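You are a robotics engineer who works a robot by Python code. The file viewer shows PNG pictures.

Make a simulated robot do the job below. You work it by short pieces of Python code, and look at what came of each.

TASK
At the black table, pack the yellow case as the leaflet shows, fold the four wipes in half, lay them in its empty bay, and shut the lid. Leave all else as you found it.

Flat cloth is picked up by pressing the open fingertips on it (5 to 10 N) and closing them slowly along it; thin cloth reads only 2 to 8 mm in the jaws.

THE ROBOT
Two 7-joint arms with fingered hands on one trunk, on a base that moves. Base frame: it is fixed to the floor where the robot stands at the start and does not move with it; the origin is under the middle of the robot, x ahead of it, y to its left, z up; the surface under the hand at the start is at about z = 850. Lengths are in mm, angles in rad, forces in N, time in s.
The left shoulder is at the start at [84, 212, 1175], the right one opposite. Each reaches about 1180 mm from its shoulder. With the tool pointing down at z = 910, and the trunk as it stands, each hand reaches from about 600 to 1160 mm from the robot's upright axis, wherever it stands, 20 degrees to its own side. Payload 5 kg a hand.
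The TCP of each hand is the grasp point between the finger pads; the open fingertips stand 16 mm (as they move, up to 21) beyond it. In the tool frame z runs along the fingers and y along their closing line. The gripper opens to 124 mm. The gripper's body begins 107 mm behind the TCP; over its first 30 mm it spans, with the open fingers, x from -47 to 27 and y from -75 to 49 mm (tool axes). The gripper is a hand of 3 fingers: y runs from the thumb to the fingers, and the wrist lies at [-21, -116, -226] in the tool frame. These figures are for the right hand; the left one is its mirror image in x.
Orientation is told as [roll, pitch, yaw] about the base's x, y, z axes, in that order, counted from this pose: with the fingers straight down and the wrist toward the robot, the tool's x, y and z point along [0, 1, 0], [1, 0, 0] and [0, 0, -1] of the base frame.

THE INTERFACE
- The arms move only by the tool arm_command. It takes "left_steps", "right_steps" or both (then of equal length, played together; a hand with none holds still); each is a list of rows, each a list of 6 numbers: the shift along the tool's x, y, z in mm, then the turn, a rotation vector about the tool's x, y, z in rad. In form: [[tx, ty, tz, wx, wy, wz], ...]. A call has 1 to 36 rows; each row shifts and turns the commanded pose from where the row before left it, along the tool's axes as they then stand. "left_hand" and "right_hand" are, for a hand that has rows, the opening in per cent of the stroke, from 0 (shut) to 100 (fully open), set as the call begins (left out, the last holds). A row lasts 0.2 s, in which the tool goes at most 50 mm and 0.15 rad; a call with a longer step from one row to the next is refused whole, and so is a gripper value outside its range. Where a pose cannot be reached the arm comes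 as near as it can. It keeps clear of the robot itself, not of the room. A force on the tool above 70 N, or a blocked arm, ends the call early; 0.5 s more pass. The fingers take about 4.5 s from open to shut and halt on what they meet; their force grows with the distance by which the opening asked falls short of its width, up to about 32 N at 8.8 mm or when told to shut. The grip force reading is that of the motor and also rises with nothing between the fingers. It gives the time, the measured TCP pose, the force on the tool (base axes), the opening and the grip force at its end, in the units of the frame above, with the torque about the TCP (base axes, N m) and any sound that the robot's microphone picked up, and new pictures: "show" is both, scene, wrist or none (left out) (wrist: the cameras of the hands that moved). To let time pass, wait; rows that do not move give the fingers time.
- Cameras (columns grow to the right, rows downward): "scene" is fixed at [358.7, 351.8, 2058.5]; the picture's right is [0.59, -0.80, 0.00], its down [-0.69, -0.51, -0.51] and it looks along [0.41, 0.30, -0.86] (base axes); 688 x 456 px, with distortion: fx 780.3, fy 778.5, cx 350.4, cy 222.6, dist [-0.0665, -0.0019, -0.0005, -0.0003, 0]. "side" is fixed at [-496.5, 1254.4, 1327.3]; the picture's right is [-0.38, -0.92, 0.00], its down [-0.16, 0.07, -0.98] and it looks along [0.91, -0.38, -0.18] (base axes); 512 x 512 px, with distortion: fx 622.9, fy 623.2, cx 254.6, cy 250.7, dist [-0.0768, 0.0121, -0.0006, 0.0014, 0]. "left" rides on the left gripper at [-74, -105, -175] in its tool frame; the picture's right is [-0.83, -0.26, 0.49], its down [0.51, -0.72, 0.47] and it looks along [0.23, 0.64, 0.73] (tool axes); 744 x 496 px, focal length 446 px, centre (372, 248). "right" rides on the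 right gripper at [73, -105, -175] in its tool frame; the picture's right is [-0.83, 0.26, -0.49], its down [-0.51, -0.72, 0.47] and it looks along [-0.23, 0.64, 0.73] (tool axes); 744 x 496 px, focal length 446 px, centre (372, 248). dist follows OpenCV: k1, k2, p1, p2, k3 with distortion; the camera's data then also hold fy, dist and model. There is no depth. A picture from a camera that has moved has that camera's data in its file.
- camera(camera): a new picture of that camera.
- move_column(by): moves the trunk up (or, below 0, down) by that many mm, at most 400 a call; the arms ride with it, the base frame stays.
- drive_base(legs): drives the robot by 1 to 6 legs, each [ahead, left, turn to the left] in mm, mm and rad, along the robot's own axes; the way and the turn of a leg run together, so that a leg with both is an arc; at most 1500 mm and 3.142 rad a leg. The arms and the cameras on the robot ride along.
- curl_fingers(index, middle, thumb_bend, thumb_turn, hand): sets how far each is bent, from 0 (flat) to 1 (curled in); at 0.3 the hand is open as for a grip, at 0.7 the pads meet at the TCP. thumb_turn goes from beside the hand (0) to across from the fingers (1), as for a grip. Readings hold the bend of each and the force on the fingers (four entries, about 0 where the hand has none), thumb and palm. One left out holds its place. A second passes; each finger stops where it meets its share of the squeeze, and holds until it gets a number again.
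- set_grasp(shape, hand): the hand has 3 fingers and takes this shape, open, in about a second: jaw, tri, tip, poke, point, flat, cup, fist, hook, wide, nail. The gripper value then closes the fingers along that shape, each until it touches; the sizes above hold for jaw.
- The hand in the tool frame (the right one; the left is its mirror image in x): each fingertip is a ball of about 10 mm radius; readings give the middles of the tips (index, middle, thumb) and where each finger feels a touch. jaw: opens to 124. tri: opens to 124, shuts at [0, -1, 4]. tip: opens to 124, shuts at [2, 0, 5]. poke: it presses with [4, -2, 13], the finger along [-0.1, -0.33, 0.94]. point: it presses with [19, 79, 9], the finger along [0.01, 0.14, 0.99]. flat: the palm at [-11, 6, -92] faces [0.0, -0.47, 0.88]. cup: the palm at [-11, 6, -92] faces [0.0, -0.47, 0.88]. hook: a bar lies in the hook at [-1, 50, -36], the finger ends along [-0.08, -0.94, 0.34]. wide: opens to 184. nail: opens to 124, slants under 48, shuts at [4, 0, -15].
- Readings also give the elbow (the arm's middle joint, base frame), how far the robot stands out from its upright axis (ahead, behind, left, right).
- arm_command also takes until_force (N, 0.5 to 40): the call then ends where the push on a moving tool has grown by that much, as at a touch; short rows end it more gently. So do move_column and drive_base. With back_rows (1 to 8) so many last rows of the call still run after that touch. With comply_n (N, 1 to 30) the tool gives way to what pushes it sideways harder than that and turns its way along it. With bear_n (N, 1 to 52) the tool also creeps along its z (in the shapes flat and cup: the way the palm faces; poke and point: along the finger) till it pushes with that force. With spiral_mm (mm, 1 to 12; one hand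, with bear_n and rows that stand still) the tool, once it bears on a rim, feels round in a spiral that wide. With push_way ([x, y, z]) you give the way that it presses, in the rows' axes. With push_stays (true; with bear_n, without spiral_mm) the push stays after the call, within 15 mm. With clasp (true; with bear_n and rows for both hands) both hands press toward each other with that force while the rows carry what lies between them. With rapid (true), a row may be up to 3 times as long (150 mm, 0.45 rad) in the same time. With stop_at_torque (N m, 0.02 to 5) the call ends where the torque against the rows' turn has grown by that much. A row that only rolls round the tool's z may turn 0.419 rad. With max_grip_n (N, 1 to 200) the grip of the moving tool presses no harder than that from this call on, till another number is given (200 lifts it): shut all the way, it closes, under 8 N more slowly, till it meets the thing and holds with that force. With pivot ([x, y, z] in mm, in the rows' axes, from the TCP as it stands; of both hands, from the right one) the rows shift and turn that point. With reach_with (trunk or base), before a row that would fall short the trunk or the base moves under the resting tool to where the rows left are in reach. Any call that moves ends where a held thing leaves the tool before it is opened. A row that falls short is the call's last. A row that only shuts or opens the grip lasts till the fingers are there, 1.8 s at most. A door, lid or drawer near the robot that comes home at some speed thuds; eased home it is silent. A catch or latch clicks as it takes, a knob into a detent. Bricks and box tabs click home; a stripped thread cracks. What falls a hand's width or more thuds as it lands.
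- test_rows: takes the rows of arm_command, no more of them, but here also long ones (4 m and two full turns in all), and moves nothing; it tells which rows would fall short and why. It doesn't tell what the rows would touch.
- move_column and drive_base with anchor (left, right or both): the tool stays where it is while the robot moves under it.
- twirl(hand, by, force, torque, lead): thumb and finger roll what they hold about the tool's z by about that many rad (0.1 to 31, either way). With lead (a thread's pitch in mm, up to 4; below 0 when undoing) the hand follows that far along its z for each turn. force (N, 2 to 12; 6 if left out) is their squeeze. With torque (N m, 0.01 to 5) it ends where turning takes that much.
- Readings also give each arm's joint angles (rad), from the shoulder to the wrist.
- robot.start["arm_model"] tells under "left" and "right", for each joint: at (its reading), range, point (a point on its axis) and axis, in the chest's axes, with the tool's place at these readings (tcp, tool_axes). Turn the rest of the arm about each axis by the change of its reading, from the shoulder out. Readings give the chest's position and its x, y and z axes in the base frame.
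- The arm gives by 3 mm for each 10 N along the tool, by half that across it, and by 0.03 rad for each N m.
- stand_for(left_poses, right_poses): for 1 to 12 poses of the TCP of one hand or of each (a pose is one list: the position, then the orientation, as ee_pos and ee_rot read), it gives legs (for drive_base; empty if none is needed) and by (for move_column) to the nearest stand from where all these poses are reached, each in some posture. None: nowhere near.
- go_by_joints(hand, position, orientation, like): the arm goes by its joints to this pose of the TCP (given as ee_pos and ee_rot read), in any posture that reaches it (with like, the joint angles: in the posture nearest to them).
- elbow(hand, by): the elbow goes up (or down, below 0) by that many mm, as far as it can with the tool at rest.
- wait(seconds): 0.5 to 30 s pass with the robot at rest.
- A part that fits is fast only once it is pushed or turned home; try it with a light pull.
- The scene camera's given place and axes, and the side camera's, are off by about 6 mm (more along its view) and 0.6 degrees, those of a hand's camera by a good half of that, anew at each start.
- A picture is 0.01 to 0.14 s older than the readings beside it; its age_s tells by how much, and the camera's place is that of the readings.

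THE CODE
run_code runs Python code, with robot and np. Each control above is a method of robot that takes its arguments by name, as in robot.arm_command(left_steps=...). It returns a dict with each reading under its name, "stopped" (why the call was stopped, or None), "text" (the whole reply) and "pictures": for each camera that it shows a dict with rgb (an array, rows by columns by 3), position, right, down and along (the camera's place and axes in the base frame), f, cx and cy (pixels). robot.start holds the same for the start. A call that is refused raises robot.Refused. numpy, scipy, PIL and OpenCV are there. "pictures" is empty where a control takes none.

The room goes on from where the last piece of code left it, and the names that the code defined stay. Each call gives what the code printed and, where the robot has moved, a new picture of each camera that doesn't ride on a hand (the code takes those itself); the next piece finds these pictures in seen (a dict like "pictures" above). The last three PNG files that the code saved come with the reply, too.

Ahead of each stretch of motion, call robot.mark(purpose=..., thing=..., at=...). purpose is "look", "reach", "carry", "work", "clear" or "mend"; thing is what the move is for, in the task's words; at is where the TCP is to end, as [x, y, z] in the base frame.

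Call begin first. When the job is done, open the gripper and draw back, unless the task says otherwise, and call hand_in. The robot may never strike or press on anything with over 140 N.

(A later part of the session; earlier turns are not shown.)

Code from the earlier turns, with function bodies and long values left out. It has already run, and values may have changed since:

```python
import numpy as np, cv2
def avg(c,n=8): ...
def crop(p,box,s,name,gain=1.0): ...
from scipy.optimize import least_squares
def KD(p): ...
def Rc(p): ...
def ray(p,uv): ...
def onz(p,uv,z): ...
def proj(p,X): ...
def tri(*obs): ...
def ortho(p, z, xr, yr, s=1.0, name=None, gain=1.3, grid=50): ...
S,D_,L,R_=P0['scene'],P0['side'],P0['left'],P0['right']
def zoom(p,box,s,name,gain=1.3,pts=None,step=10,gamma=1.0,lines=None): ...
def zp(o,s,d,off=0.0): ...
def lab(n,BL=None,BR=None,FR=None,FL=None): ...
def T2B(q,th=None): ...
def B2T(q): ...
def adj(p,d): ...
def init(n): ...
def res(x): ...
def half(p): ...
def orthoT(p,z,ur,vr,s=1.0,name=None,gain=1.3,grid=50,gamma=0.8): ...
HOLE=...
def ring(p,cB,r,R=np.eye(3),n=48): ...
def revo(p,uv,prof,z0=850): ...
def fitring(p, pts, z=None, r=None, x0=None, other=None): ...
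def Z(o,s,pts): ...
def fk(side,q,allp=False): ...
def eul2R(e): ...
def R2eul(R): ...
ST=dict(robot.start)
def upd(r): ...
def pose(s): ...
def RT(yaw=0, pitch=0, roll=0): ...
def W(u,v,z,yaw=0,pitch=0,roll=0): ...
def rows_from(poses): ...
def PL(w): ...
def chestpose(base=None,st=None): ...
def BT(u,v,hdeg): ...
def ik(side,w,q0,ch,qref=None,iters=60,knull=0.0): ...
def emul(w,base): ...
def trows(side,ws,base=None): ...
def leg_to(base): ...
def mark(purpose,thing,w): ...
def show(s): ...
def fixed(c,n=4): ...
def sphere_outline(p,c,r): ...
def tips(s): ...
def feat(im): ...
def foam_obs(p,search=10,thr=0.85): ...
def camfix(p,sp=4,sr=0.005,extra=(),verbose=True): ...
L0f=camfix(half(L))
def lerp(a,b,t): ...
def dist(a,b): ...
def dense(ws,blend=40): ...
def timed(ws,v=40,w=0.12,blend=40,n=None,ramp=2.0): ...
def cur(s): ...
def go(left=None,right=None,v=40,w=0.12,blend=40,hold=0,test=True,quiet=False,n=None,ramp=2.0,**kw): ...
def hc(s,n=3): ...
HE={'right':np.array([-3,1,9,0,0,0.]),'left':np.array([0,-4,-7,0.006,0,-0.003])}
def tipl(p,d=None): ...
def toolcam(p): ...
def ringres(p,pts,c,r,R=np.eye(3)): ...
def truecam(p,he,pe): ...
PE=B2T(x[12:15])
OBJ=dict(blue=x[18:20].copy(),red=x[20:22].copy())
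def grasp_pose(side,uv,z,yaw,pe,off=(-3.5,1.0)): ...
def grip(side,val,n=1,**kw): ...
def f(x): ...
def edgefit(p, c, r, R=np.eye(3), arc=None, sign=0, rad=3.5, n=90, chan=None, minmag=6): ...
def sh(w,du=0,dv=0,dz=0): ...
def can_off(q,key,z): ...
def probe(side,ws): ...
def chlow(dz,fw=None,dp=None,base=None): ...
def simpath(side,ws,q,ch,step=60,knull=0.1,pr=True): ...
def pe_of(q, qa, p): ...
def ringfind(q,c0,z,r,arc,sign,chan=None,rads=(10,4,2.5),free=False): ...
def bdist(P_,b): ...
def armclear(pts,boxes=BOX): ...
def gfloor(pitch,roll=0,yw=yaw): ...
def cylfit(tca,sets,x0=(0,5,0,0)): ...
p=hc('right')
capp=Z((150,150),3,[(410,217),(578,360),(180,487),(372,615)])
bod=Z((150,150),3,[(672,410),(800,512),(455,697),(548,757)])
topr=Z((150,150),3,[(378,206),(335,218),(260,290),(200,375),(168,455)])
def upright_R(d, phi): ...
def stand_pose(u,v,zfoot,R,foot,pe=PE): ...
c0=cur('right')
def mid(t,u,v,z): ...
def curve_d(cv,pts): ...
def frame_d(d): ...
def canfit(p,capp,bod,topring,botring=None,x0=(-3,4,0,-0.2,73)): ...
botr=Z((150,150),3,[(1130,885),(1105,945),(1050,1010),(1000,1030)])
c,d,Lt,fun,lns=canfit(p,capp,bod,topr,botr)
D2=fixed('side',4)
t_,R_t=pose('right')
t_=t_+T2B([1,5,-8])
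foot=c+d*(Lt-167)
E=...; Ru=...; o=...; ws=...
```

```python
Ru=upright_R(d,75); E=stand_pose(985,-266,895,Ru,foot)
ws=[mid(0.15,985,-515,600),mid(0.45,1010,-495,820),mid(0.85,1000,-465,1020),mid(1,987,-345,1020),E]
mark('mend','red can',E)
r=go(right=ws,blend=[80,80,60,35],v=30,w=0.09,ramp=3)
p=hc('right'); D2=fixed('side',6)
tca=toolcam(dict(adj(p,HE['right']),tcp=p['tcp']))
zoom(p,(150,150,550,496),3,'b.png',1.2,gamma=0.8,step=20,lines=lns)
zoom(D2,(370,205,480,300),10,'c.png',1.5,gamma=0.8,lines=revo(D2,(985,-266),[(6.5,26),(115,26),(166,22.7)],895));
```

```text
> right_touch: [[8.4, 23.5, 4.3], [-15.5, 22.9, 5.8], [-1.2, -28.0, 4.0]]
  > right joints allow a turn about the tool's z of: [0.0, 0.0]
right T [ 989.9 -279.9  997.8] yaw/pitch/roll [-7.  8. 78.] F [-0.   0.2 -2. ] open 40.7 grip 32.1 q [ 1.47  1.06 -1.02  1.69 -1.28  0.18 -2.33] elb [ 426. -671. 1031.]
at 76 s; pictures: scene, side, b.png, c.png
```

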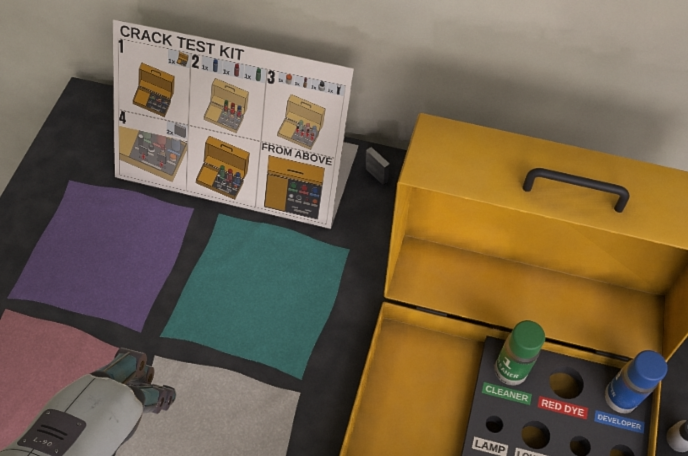

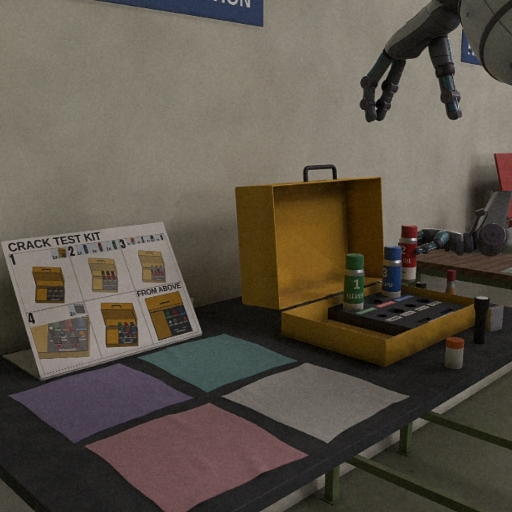

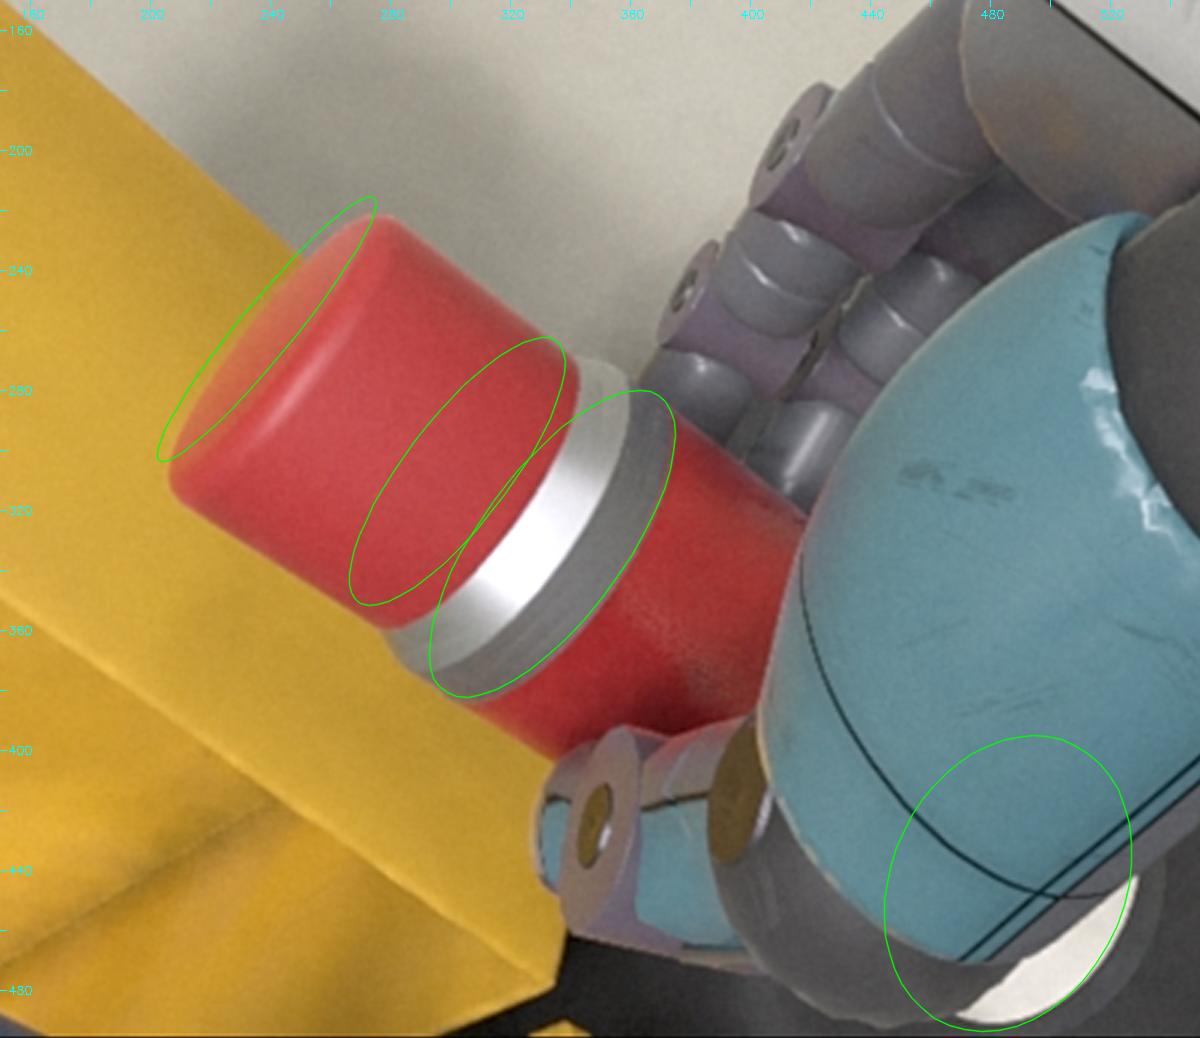

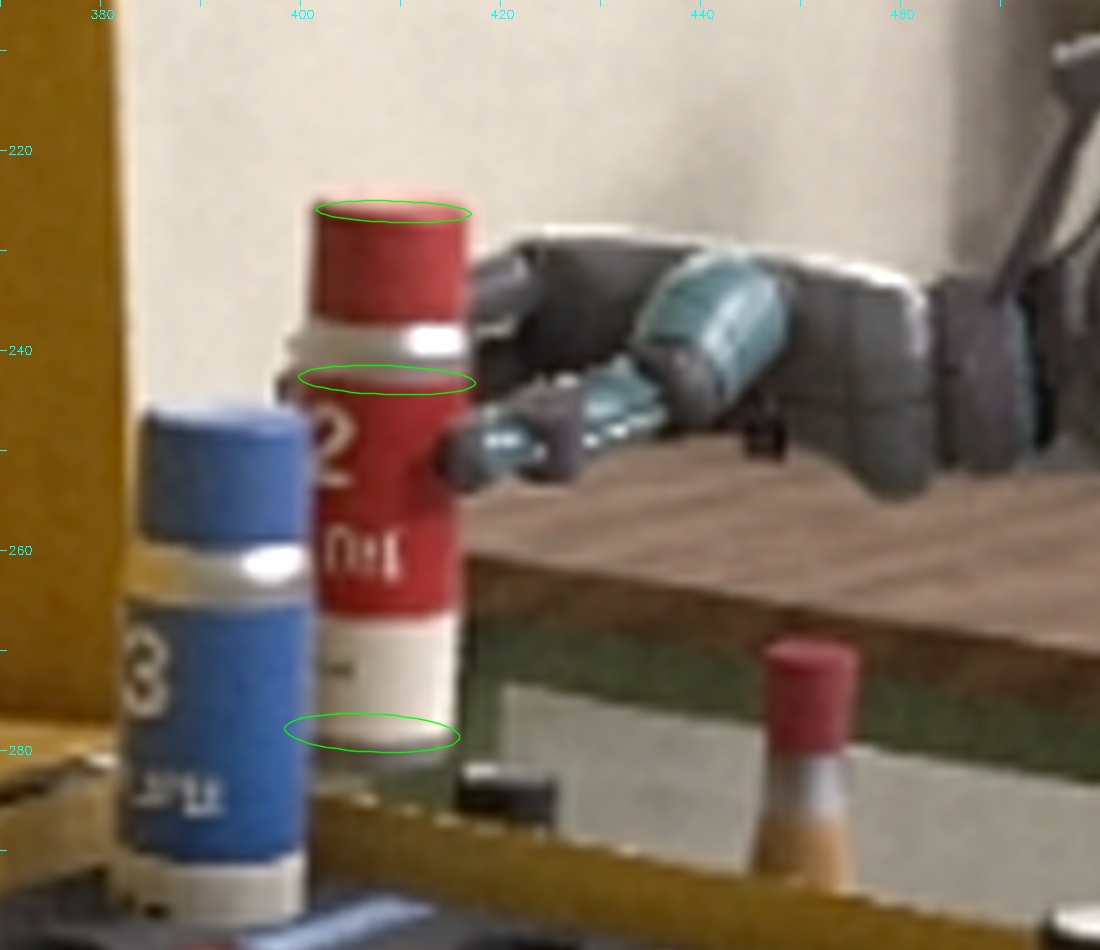

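```python
c0=cur('right'); mark('mend','red can',sh(c0,0,0,-46))
r=go(right=[sh(c0,0,0,-26)],v=15,ramp=1,quiet=True)
r=go(right=[sh(c0,0,0,-56)],v=3,ramp=1,until_force=5)
print('down',c0[0][2]-ST['right_ee_pos'][2])
if r['stopped'] and c0[0][2]-ST['right_ee_pos'][2]>38:
    r=grip('right',78,1)
    D2=fixed('side',4); p=hc('right')
    zoom(D2,(370,215,480,310),10,'c.png',1.5,gamma=0.8,lines=revo(D2,(985,-266),[(115,26),(166,22.7)],850))
    zoom(p,(150,150,550,496),3,'b.png',1.2,gamma=0.8,step=20)
```

```text
> right_touch: [[7.9, 22.6, 4.5], [-15.5, 22.3, 5.7], [-0.9, -27.9, 4.5]]
  > right joints allow a turn about the tool's z of: [0.0, 0.0]
STOPPED: stopped in row 10 (right hand): the force on the tool changed by as much as was asked; the commanded pose now lies on the row's line, as far along as the tool got
  > right_touch: [[8.0, 21.7, 3.6], [-15.5, 22.4, 5.6], [0.7, -27.6, 4.5]]
  > right joints allow a turn about the tool's z of: [0.0, -0.175]
  > stopped in row 10 (right hand): the force on the tool changed by as much as was asked; the commanded pose now lies on the row's line, as far along as the tool got
right T [ 989.9 -281.3  951.8] yaw/pitch/roll [-7.   7.9 77.9] F [ 0.2 -0.4 -1. ] open 40.7 grip 31.8 q [ 1.32  1.   -0.89  1.65 -1.21  0.2  -2.5 ] elb [ 419. -656.  989.]
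down 46.0
right T [ 989.6 -280.3  951.8] yaw/pitch/roll [-7.   7.9 77.9] F [-0.1  0.4  0.2] open 97.7 grip 0.1 q [ 1.32  1.   -0.9   1.65 -1.21  0.2  -2.49] elb [ 419. -656.  990.]
  tips [[8.1, 58.1, 5.4], [-16.0, 57.3, 5.0], [-0.9, -59.7, 4.8]] ff [0.0, 0.1, 0.0, 0.1, 0.2, 0.1] {'left_mean force': [0.13, -0.04, 0.09], 'right_mean force': [0.06, 0.05, 0.15], "right joints allow a turn about the tool's z of": [0.0, -0.175]}
at 81 s; pictures: scene, side, c.png, b.png
```

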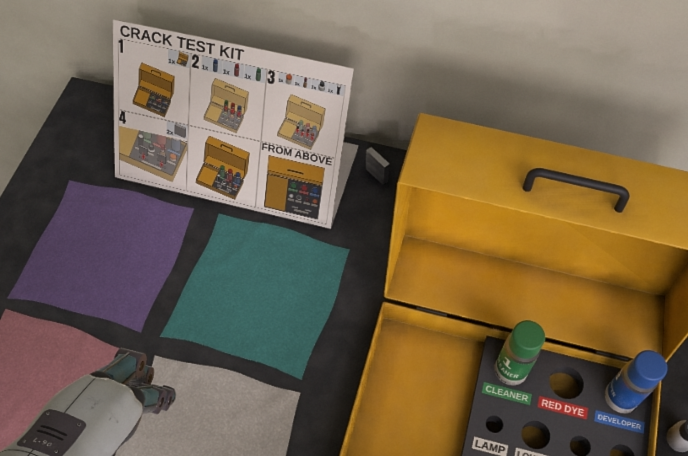

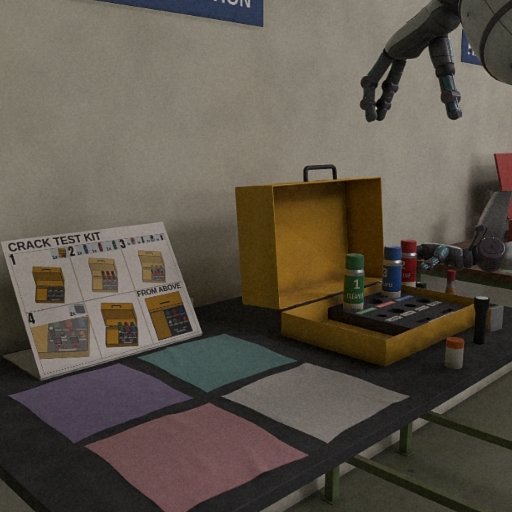

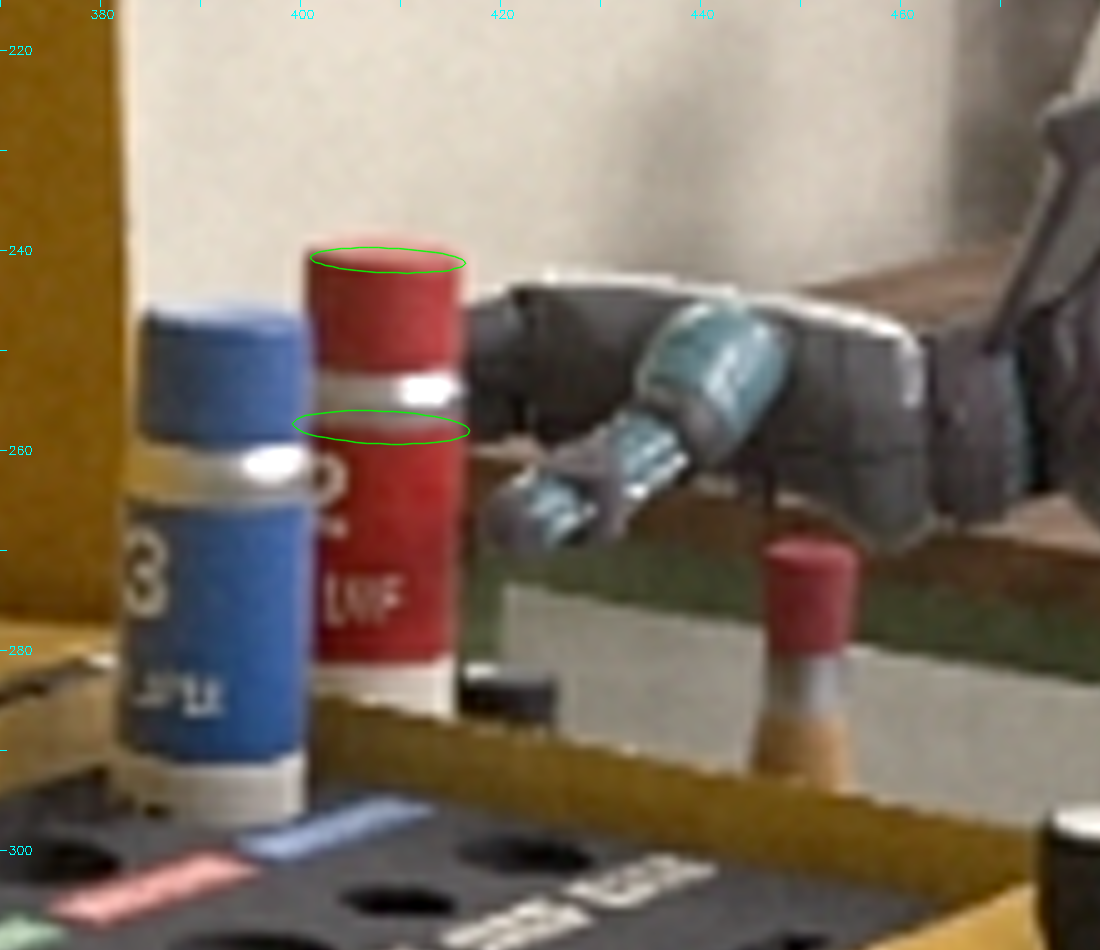

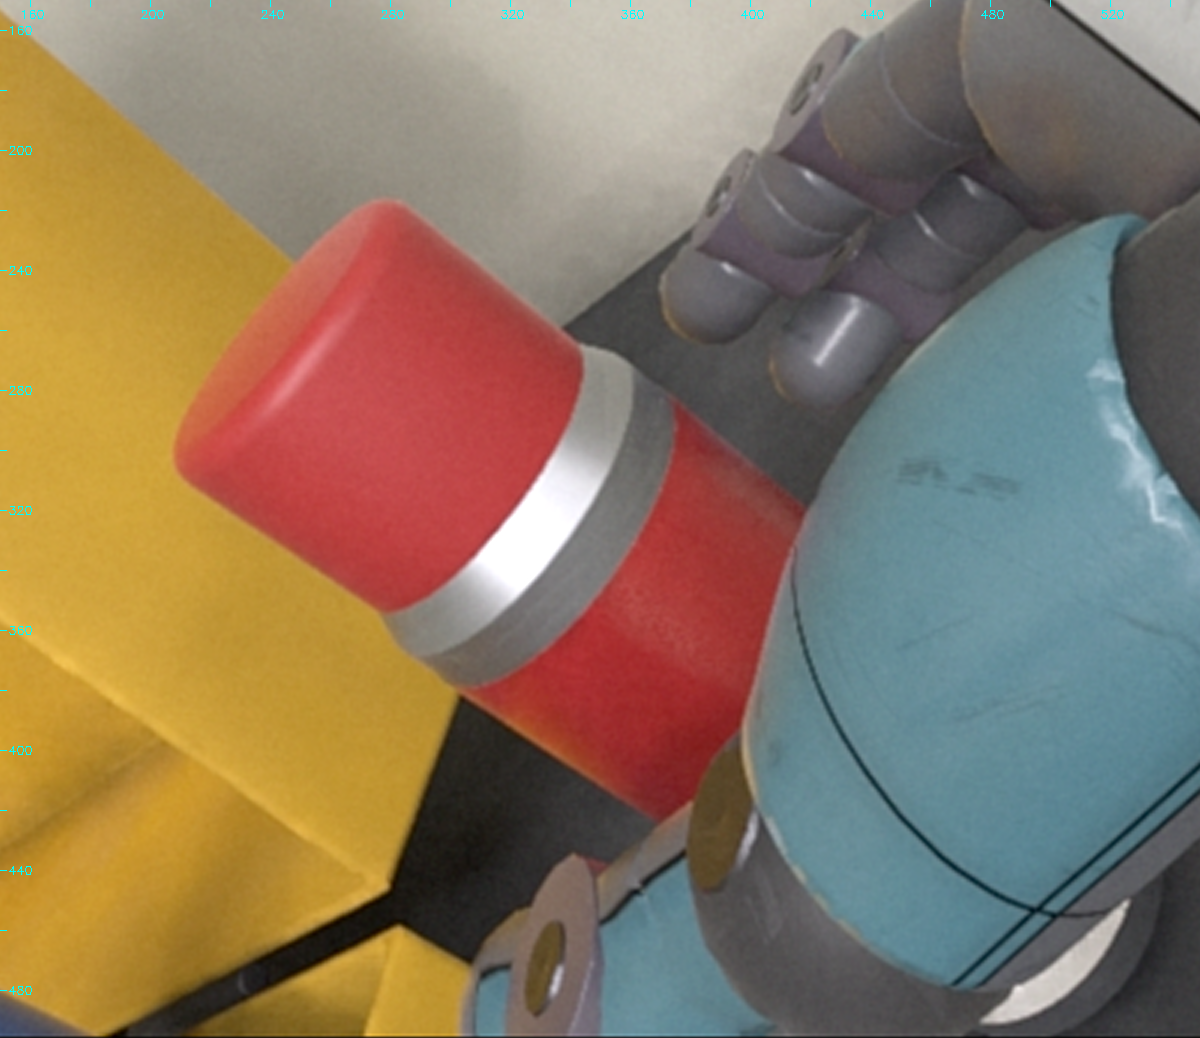

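```python
OBJ['red']=np.array([986.,-267]); c0=cur('right')
g=grasp_pose('right',OBJ['red'],960,-5,np.array([0.5,5.3,-6.5]),off=(-3.2,0.3)); E=sh(g,0,0,45)
ws=[mid(0.35,985,-296,990),mid(0.75,985,-282,1012),E]
q,o=simpath('right',[c0]+ws,np.array(ST['right_joint angles']),chestpose(),step=30,knull=0.05)
mark('reach','red can',g)
r=go(right=ws,blend=25,v=25,w=0.12)
p=hc('right'); qa=adj(p,HE['right']); q=truecam(p,HE['right'],np.r_[T2B([0.5,5.3,-6.5]),0,0,0])
a,er,e1=ringfind(q,OBJ['red'],856.5,26,(0.15,1),-1); print(a,er)
zoom(p,(0,150,500,496),2.6,'a.png',1.2,gamma=0.8,step=20,pts=e1,lines=revo(q,a[:2],[(115,26.1),(166,22.7)]));
```

```text
[ 985. -296.  990.] [ 1.84  1.1  -1.34  1.72 -1.74  0.5  -2.02] err 0 0.0 elb [ 446. -680. 1115.] wr [ 829. -457. 1111.]
[ 985. -282. 1012.] [ 2.07  0.96 -1.42  1.72 -1.96  1.03 -2.06] err 0 0.0 elb [ 510. -639. 1165.] wr [ 852. -361. 1214.]
[ 985. -269. 1012.] [ 2.18  0.82 -1.52  1.68 -2.06  1.29 -2.13] err 0 0.0 elb [ 558. -593. 1196.] wr [ 868. -280. 1237.]
  > right joints allow a turn about the tool's z of: [5.585, -0.524]
right T [ 985.6 -270.3 1011.7] yaw/pitch/roll [-4.9 -0.1  0.2] F [-0.2 -0.1 -0.2] open 98.0 grip 0.0 q [ 2.12  0.82 -1.43  1.68 -2.09  1.33 -2.16] elb [ 559. -593. 1179.]
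[ 988.99 -266.79   26.  ] 0.09740699445946
at 85 s; pictures: scene, side, a.png
```

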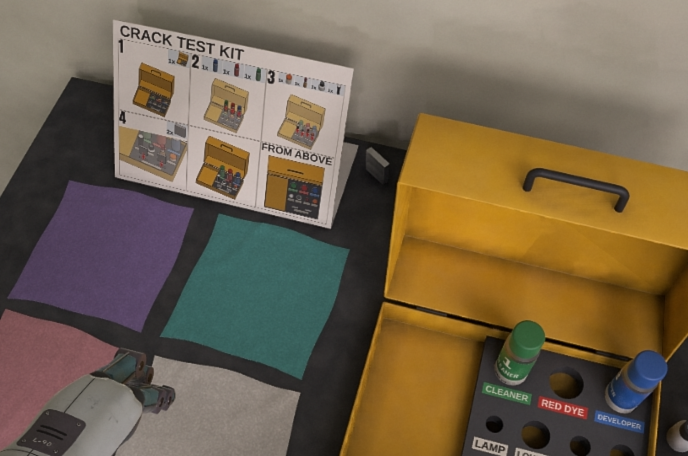

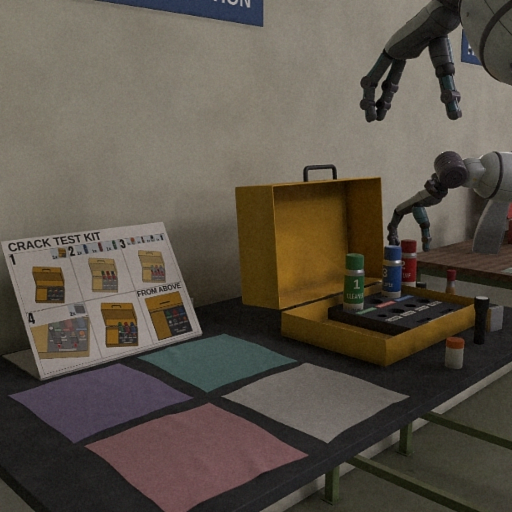

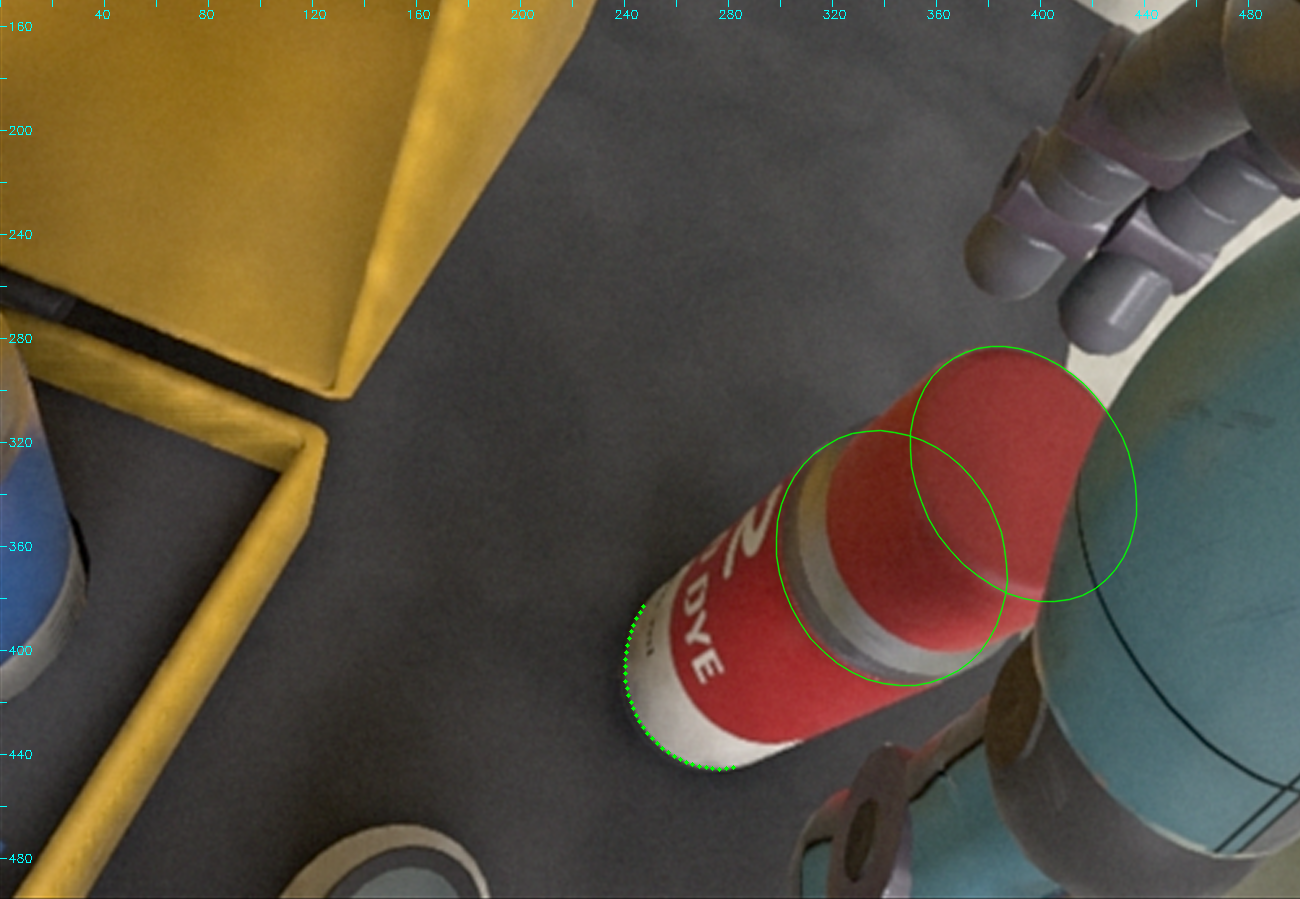

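```python
OBJ['red']=a[:2].copy()
g=grasp_pose('right',OBJ['red'],958,-5,np.array([0.5,5.3,-6.5]),off=(-3.2,0.3))
r=go(right=[sh(g,0,0,30),g],v=20,blend=10,right_hand=60)
r=grip('right',0,3)
h=grasp_pose('right',HOLE['red'],888+8+108,6,np.array([-0.8,5.0,-4.7]),off=(-3.0,0.0)); hT=B2T(h[0])
ws=[sh(g,-5,0,95),W(880,-225,1088,0),W(845,-110,1082,3),W(860,-25,1062,6),W(hT[0],hT[1],1045,6),h]
mark('carry','red can',h)
if ST['right_opening']>37 and ST['right_gripper_force']>28:
    r=go(right=ws,blend=[40,60,50,40,20],v=26,ramp=3)
    p=hc('right'); qa=adj(p,HE['right']); q=camfix(truecam(p,HE['right'],np.r_[T2B([-0.8,5,-4.7]),0,0,0]),sp=2.5,sr=0.003); pe=pe_of(q,qa,p); print(pe)
    zc=ST['right_ee_pos'][2]+pe[2]-108+6.5
    a,er,e1=ringfind(q,HOLE['red'],zc,26,(0.15,1),-1,rads=(6,3)); print('can',a,er,zc)
    b,er,e2=ringfind(q,HOLE['red'],887.9,26.8,(0.4,1),1,rads=(3,2)); print('hole',b,er)
    zoom(q,(150,280,400,480),5,'a.png',1.3,gamma=0.7,pts=e1+e2)
```

```text
> right joints allow a turn about the tool's z of: [5.411, -0.524]
right T [ 988.4 -269.4  964.8] yaw/pitch/roll [-4.8 -0.1  0.2] F [-0.1 -0.1  0.1] open 74.7 grip 0.0 q [ 2.06  0.82 -1.45  1.68 -2.14  1.28 -2.13] elb [ 558. -593. 1158.]
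right T [ 988.8 -269.4  964.8] yaw/pitch/roll [-4.8  0.   0.2] F [ 0.9 -0.1  0.3] open 38.1 grip 22.3 q [ 2.06  0.82 -1.45  1.68 -2.14  1.27 -2.13] elb [ 558. -593. 1158.]
  tips [[8.8, 28.9, 5.0], [-16.2, 28.9, 4.6], [0.7, -33.5, 3.9]] ff [14.1, 8.1, 0.0, 0.1, 21.9, 0.0] {'left_mean force': [0.22, -0.05, 0.18], 'right_mean force': [0.34, 0.02, 0.2], 'right_touch': [[5.9, 22.9, 5.5], [-12.5, 23.5, 4.7], [-0.5, -26.6, 2.6]], "right joints allow a turn about the tool's z of": [5.411, -0.524]}
at 89 s; pictures: scene, side
```

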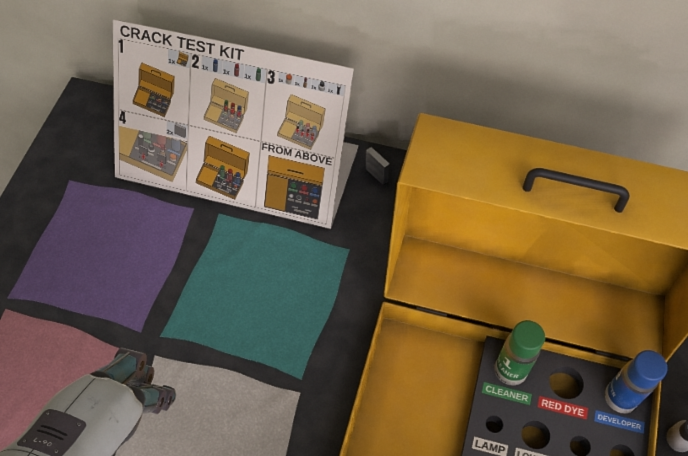

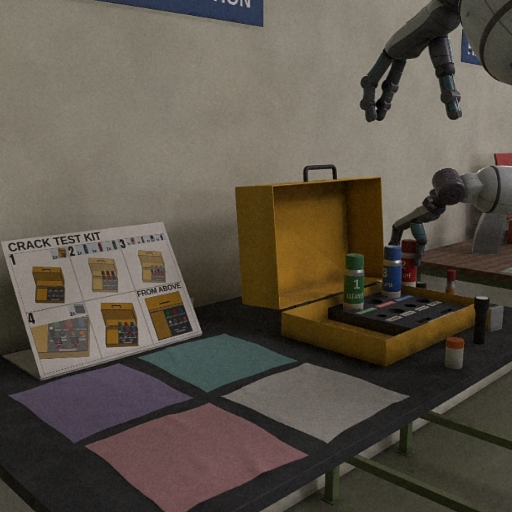

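```python
r=upd(robot.wait(seconds=0.5)); show('right'); print(ST['right_fingertips'],ST['right_finger forces'],r.get('right_touch'),ST['right_bend'])
p=hc('right'); q=truecam(p,HE['right'],np.r_[T2B([0.5,5.3,-6.5]),0,0,0])
a,er,e1=ringfind(q,OBJ['red'],856.5,26,(0.15,1),-1,rads=(5,3)); print(a,er)
zoom(p,(200,200,500,496),3.5,'a.png',1.2,gamma=0.8,lines=revo(q,OBJ['red'],[(6.5,26),(115,26.1),(166,22.7)])+tipl(p));
```

```text
right T [ 988.6 -269.5  964.8] yaw/pitch/roll [-4.8  0.   0.2] F [ 0.9 -0.2  0.2] open 38.5 grip 22.4 q [ 2.06  0.82 -1.45  1.68 -2.14  1.27 -2.13] elb [ 558. -593. 1158.]
[[8.8, 28.9, 5.0], [-16.2, 28.9, 4.6], [0.7, -33.5, 3.9]] [14.7, 8.0, 0.0, 0.0, 22.5, 0.0] [[5.3, 22.6, 5.1], [-12.9, 23.4, 4.8], [0.0, -26.8, 3.2]] [0.57, 0.57, 0.57, 1.0]
[ 988.4  -267.06   26.  ] 0.09903523096743072
at 89 s; pictures: scene, side, a.png
```

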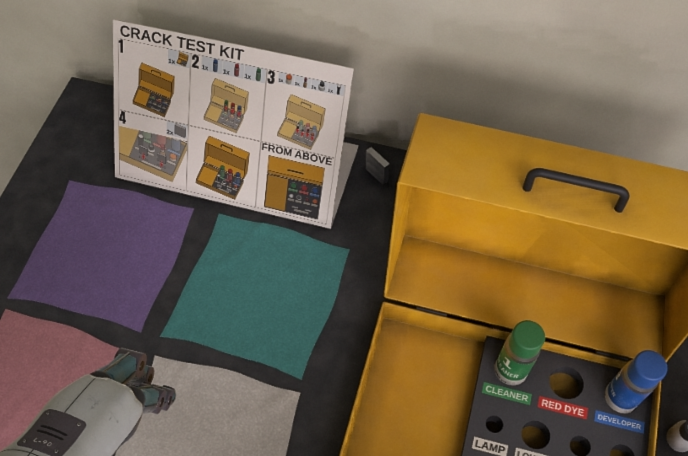

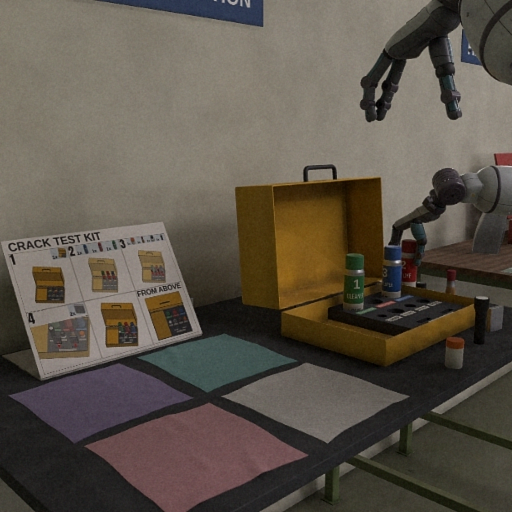

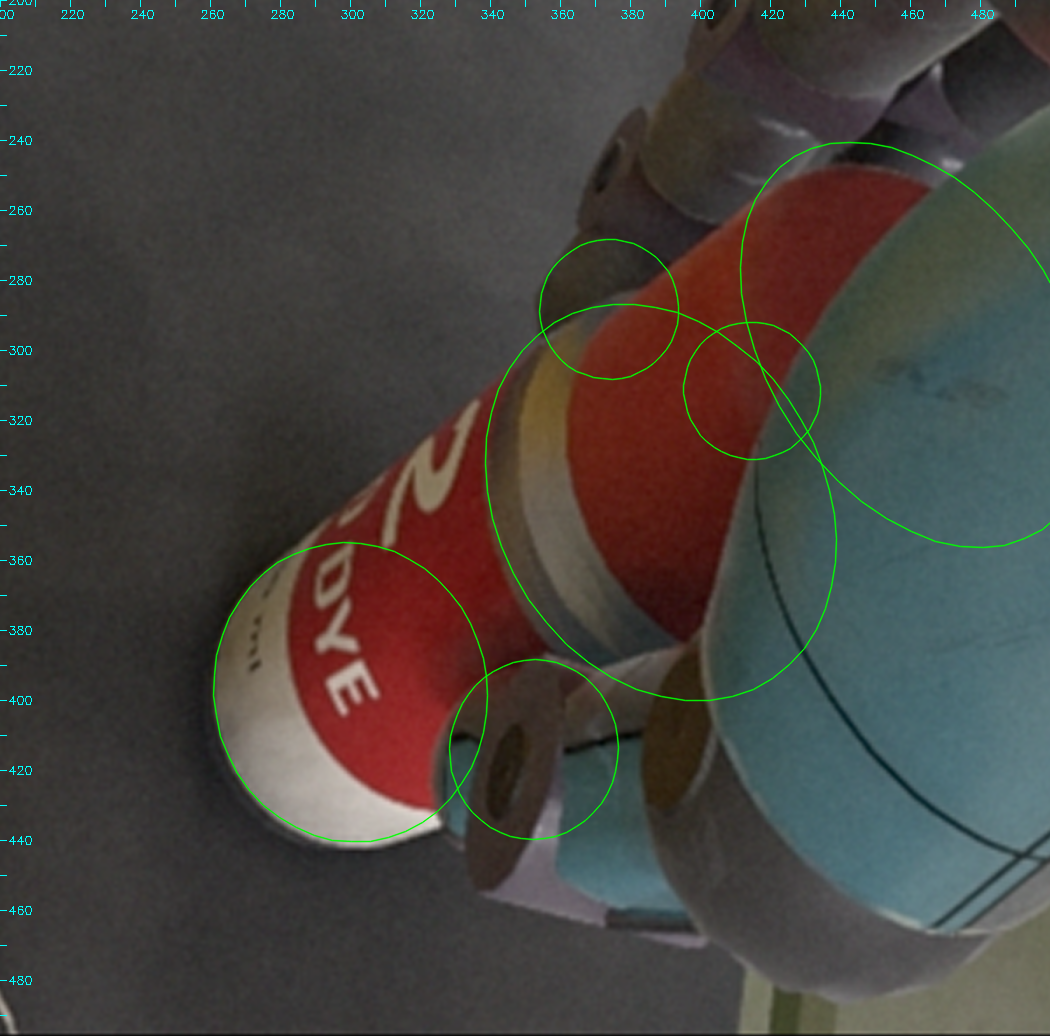

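```python
def foot_in_tool(p,zt):
    tca=toolcam(dict(adj(p,HE[p['side']]),tcp=p['tcp']))
    c=np.array([-3,0,zt-6.5])
    for rad in (6,3):
        e=edgefit(tca,c,26,arc=(0.15,1),sign=-1,rad=rad)
        s=least_squares(lambda x:ringres(tca,e,np.array([x[0],x[1],zt-6.5]),26),c[:2],loss='soft_l1'); c[:2]=s.x
    return c
print(foot_in_tool(p,108))
r=go(right=[sh(g,0,0,15)],v=8,ramp=1,hold=3,right_hand=0)
p=hc('right'); print(foot_in_tool(p,108),ST['right_finger forces'],ST['right_fingertips'])
zoom(p,(200,200,500,496),3.5,'a.png',1.2,gamma=0.8,lines=tipl(p));
```

```text
[ -3.11  -0.56 101.5 ]
  > left_mean force: [0.19, -0.04, 0.18]
  > right_mean force: [-0.08, 0.17, -2.58]
  > right_touch: [[5.3, 23.0, 5.4], [-13.4, 22.4, 4.7], [0.4, -26.7, 3.1]]
  > right joints allow a turn about the tool's z of: [5.411, -0.524]
right T [ 988.6 -268.8  978.8] yaw/pitch/roll [-4.8 -0.1  0.2] F [-0.   0.2 -2.7] open 37.7 grip 31.8 q [ 2.07  0.82 -1.44  1.68 -2.12  1.29 -2.14] elb [ 559. -592. 1163.]
[ -4.32  -1.01 101.5 ] [22.4, 11.9, 0.1, 0.0, 32.2, 0.0] [[7.4, 28.7, 4.7], [-16.2, 28.9, 4.6], [0.7, -33.5, 3.9]]
at 90 s; pictures: scene, side, a.png
```

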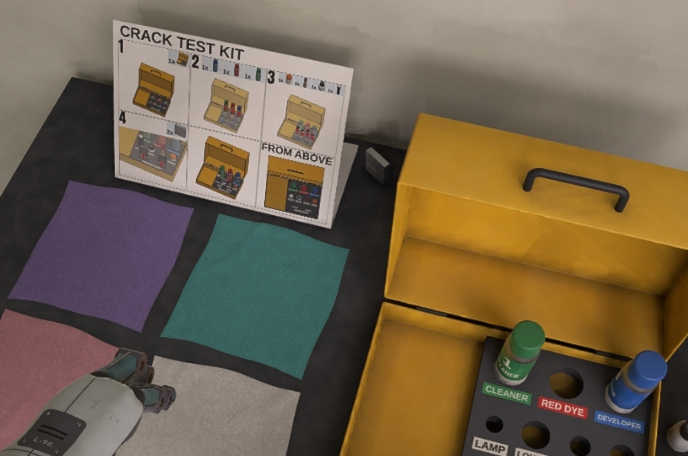

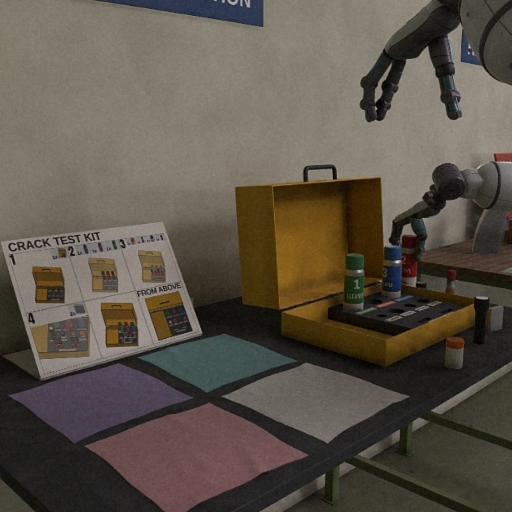

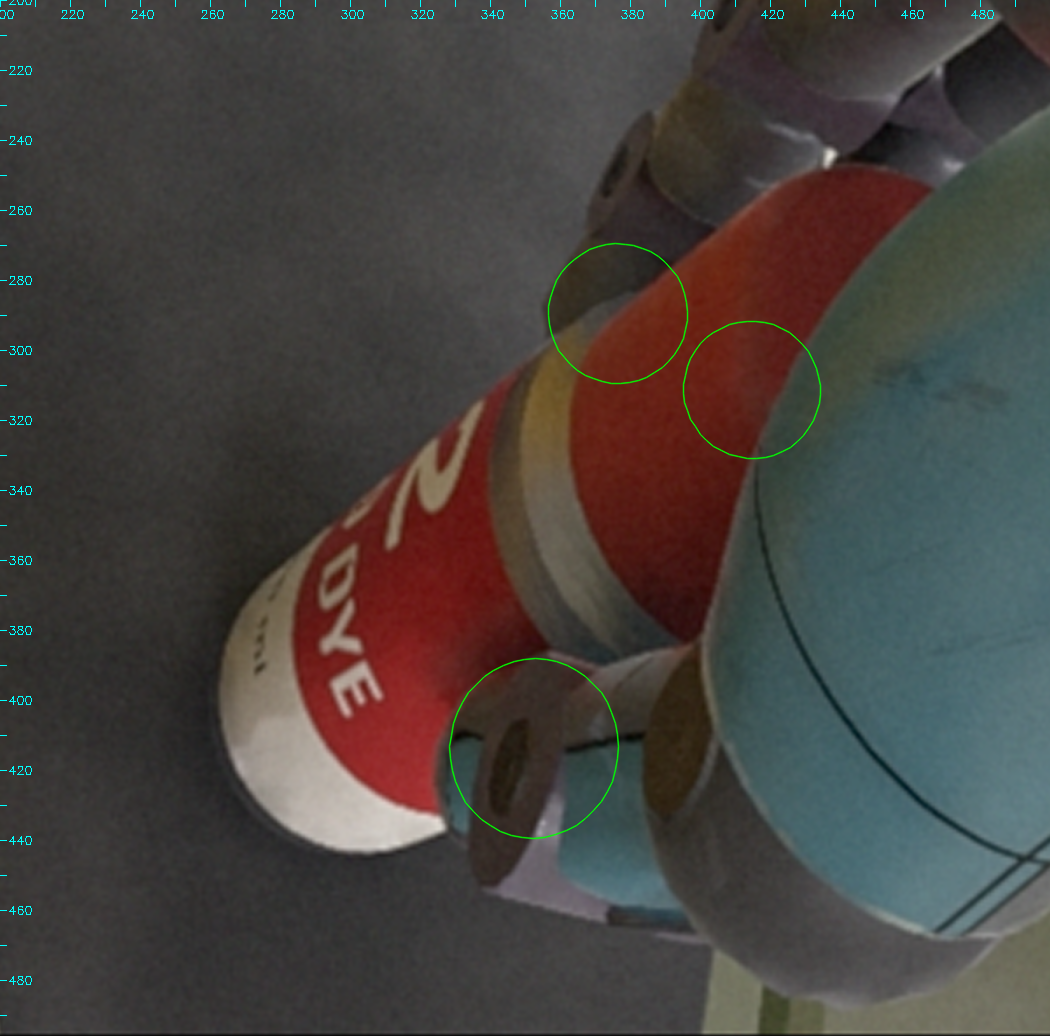

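```python
h=grasp_pose('right',HOLE['red'],888+8+108,6,np.array([-0.8,5.0,-4.7]),off=(-4.3,-1.0)); hT=B2T(h[0])
ws=[sh(g,-5,0,95),W(880,-225,1088,0),W(845,-110,1082,3),W(860,-25,1062,6),W(hT[0],hT[1],1045,6),h]
mark('carry','red can',h)
r=go(right=ws,blend=[40,60,50,40,20],v=26,ramp=3)
p=hc('right'); qa=adj(p,HE['right']); q0=truecam(p,HE['right'],np.r_[T2B([-0.8,5,-4.7]),0,0,0]); q=camfix(q0,sp=2.5,sr=0.003) or q0; pe=pe_of(q,qa,p); print(pe)
zc=ST['right_ee_pos'][2]+pe[2]-108+6.5
a,er,e1=ringfind(q,HOLE['red'],zc,26,(0.15,1),-1,rads=(6,3)); print('can',a,er,zc)
b,er,e2=ringfind(q,HOLE['red'],887.9,26.8,(0.4,1),1,rads=(3,2)); print('hole',b,er)
zoom(q,(150,280,400,480),5,'a.png',1.3,gamma=0.7,pts=e1+e2);
```

```text
> right_touch: [[5.0, 23.2, 5.6], [-13.8, 22.6, 4.9], [-0.5, -27.0, 3.0]]
  > right joints allow a turn about the tool's z of: [5.411, -0.698]
right T [ 940.2  -19.1 1008.3] yaw/pitch/roll [ 6.  -0.3  0.3] F [-0.1  0.3 -2.2] open 37.7 grip 32.2 q [ 2.14  0.48 -1.46  1.69 -2.12  1.4  -2.  ] elb [ 646. -455. 1184.]
camfix ['cle', 'cle', 'red'] rms px 0.12 d cam [-0.1  0.2  0.5] [ 0.01 -0.   -0.03] shift T [ 0.2 -0.2 -0.5]
[-0.6   4.85 -5.2 ]
can [938.71 -18.91  26.  ] 0.10128905055890769 901.6022726069402
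hole [938.66 -18.23  26.8 ] 0.10431677303267506
at 95 s; pictures: scene, side, a.png
```

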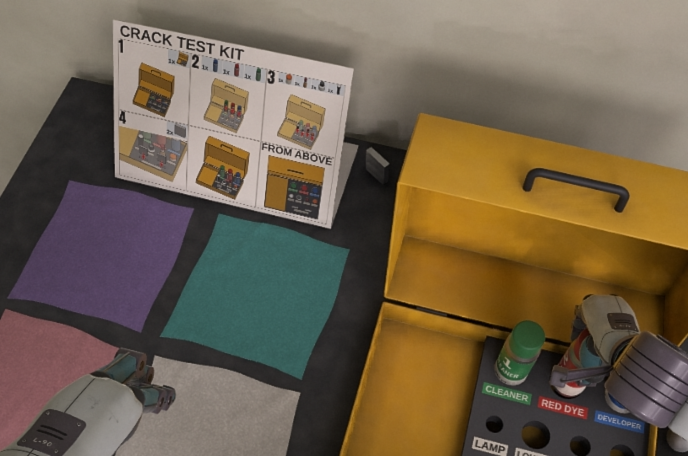

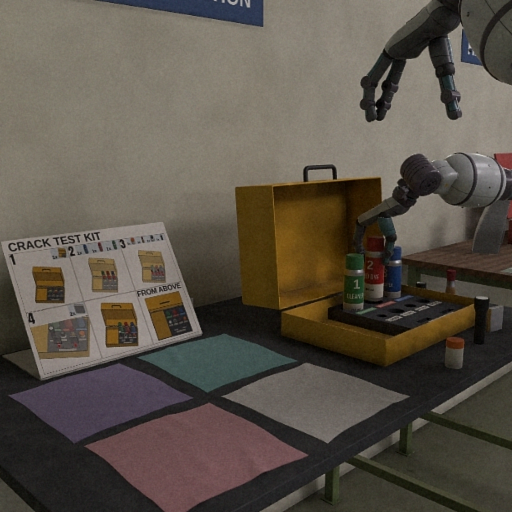

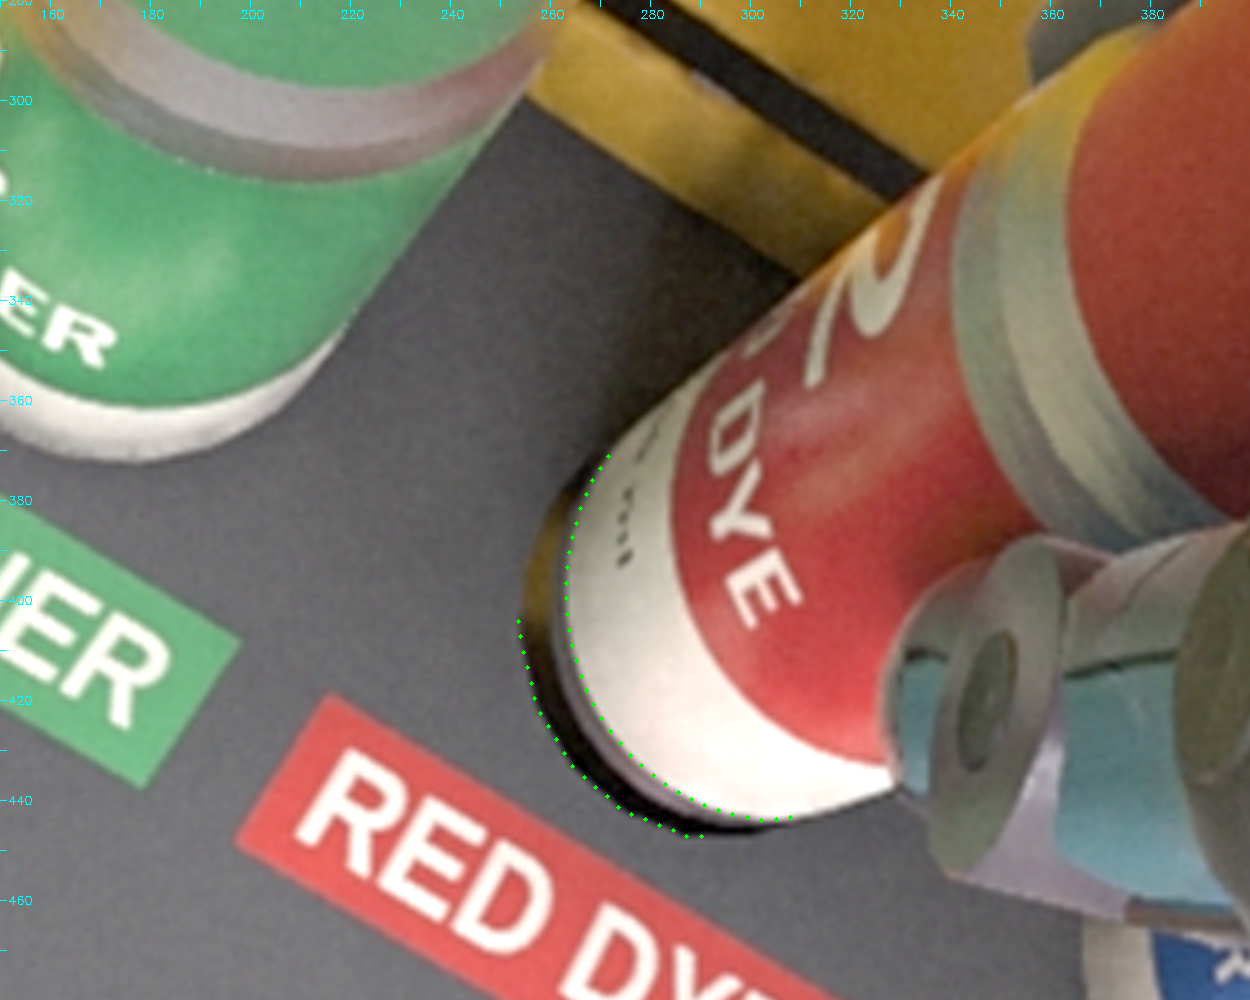

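```python
c0=cur('right')
mark('carry','red can',sh(c0,0,0.7,-36))
r=go(right=[sh(c0,0,0.7,-3.5),sh(c0,0,0.7,-42)],v=5,blend=2,until_force=8,ramp=1)
depth=c0[0][2]-ST['right_ee_pos'][2]; print('went down',depth)
# left hand camera mount from its fingertips and the foam
L0h=half(L); L0h['tcp']=(np.array(robot.start['left_ee_pos']),eul2R(robot.start['left_ee_rot'])); L0h['tips']=np.array(robot.start['left_fingertips']); L0h['side']='left'
tipobsL=[(L0h,0,(350.0,239.7)),(L0h,1,(318.0,260.5))]
def fL(x):
    he=x[:6]; pe=x[6:12]; r=[he[:2]/3.5,he[2:3]/7,he[3:]/0.006,pe[:3]/4,pe[3:]/0.003]
    for p_,i,uv in tipobsL: r.append((proj(adj(p_,he),p_['tcp'][0]+p_['tcp'][1]@p_['tips'][i])[0]-uv)/1.0)
    r.append(((proj(truecam(L0h,he,pe),[o[1] for o in L0f['obs']])-[o[2] for o in L0f['obs']])/0.3).ravel())
    return np.concatenate(r)
s=least_squares(fL,np.zeros(12),x_scale=np.tile([1,1,1,.002,.002,.002],2)); x=s.x
print('heL',x[:3],np.degrees(x[3:6]),'pe',B2T(x[6:9]),np.degrees(x[9:])); HE['left']=x[:6].copy(); PEL=B2T(x[6:9])
OBJ.update(pot=np.array([591.,181]),lamp=np.array([623.,-0.8]),brush=np.array([824.4,-233.3]),loupe=np.array([907.2,-212.5]))
gl=grasp_pose('left',OBJ['pot'],904,-55,PEL)
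print(trows('left',[sh(gl,0,0,50),gl,sh(gl,0,0,90),W(760,20,1000,-40),W(844,-116,975,-30),W(844,-116,912,-30)]))
```

```text
STOPPED: stopped in row 10 (right hand): the force on the tool changed by as much as was asked; the commanded pose now lies on the row's line, as far along as the tool got
  > right_touch: [[5.2, 23.0, 4.4], [-13.8, 22.8, 4.5], [-1.3, -27.9, 2.7]]
  > right joints allow a turn about the tool's z of: [5.411, -0.698]
  > stopped in row 10 (right hand): the force on the tool changed by as much as was asked; the commanded pose now lies on the row's line, as far along as the tool got
right T [939.9 -18.8 972. ] yaw/pitch/roll [ 6.1 -0.3  0.3] F [ 0.2 -0.1 -1.5] open 37.7 grip 32.3 q [ 2.1   0.48 -1.49  1.7  -2.16  1.37 -1.98] elb [ 646. -455. 1165.]
went down 36.700000000000045
heL [ 0.43 -3.28 -5.97] [ 0.42 -0.1  -0.28] pe [1.18 0.41 3.05] [-0.05 -0.1   0.04]
left hand would fall short: row 5, 6 (row 5: the arm would meet the other arm; short by 42.0 mm and 0.052 rad; another posture of the arm reaches the last pose; with reach_with the robot looks for a place from which the rows are in reach)
at 98 s; pictures: scene, side
```

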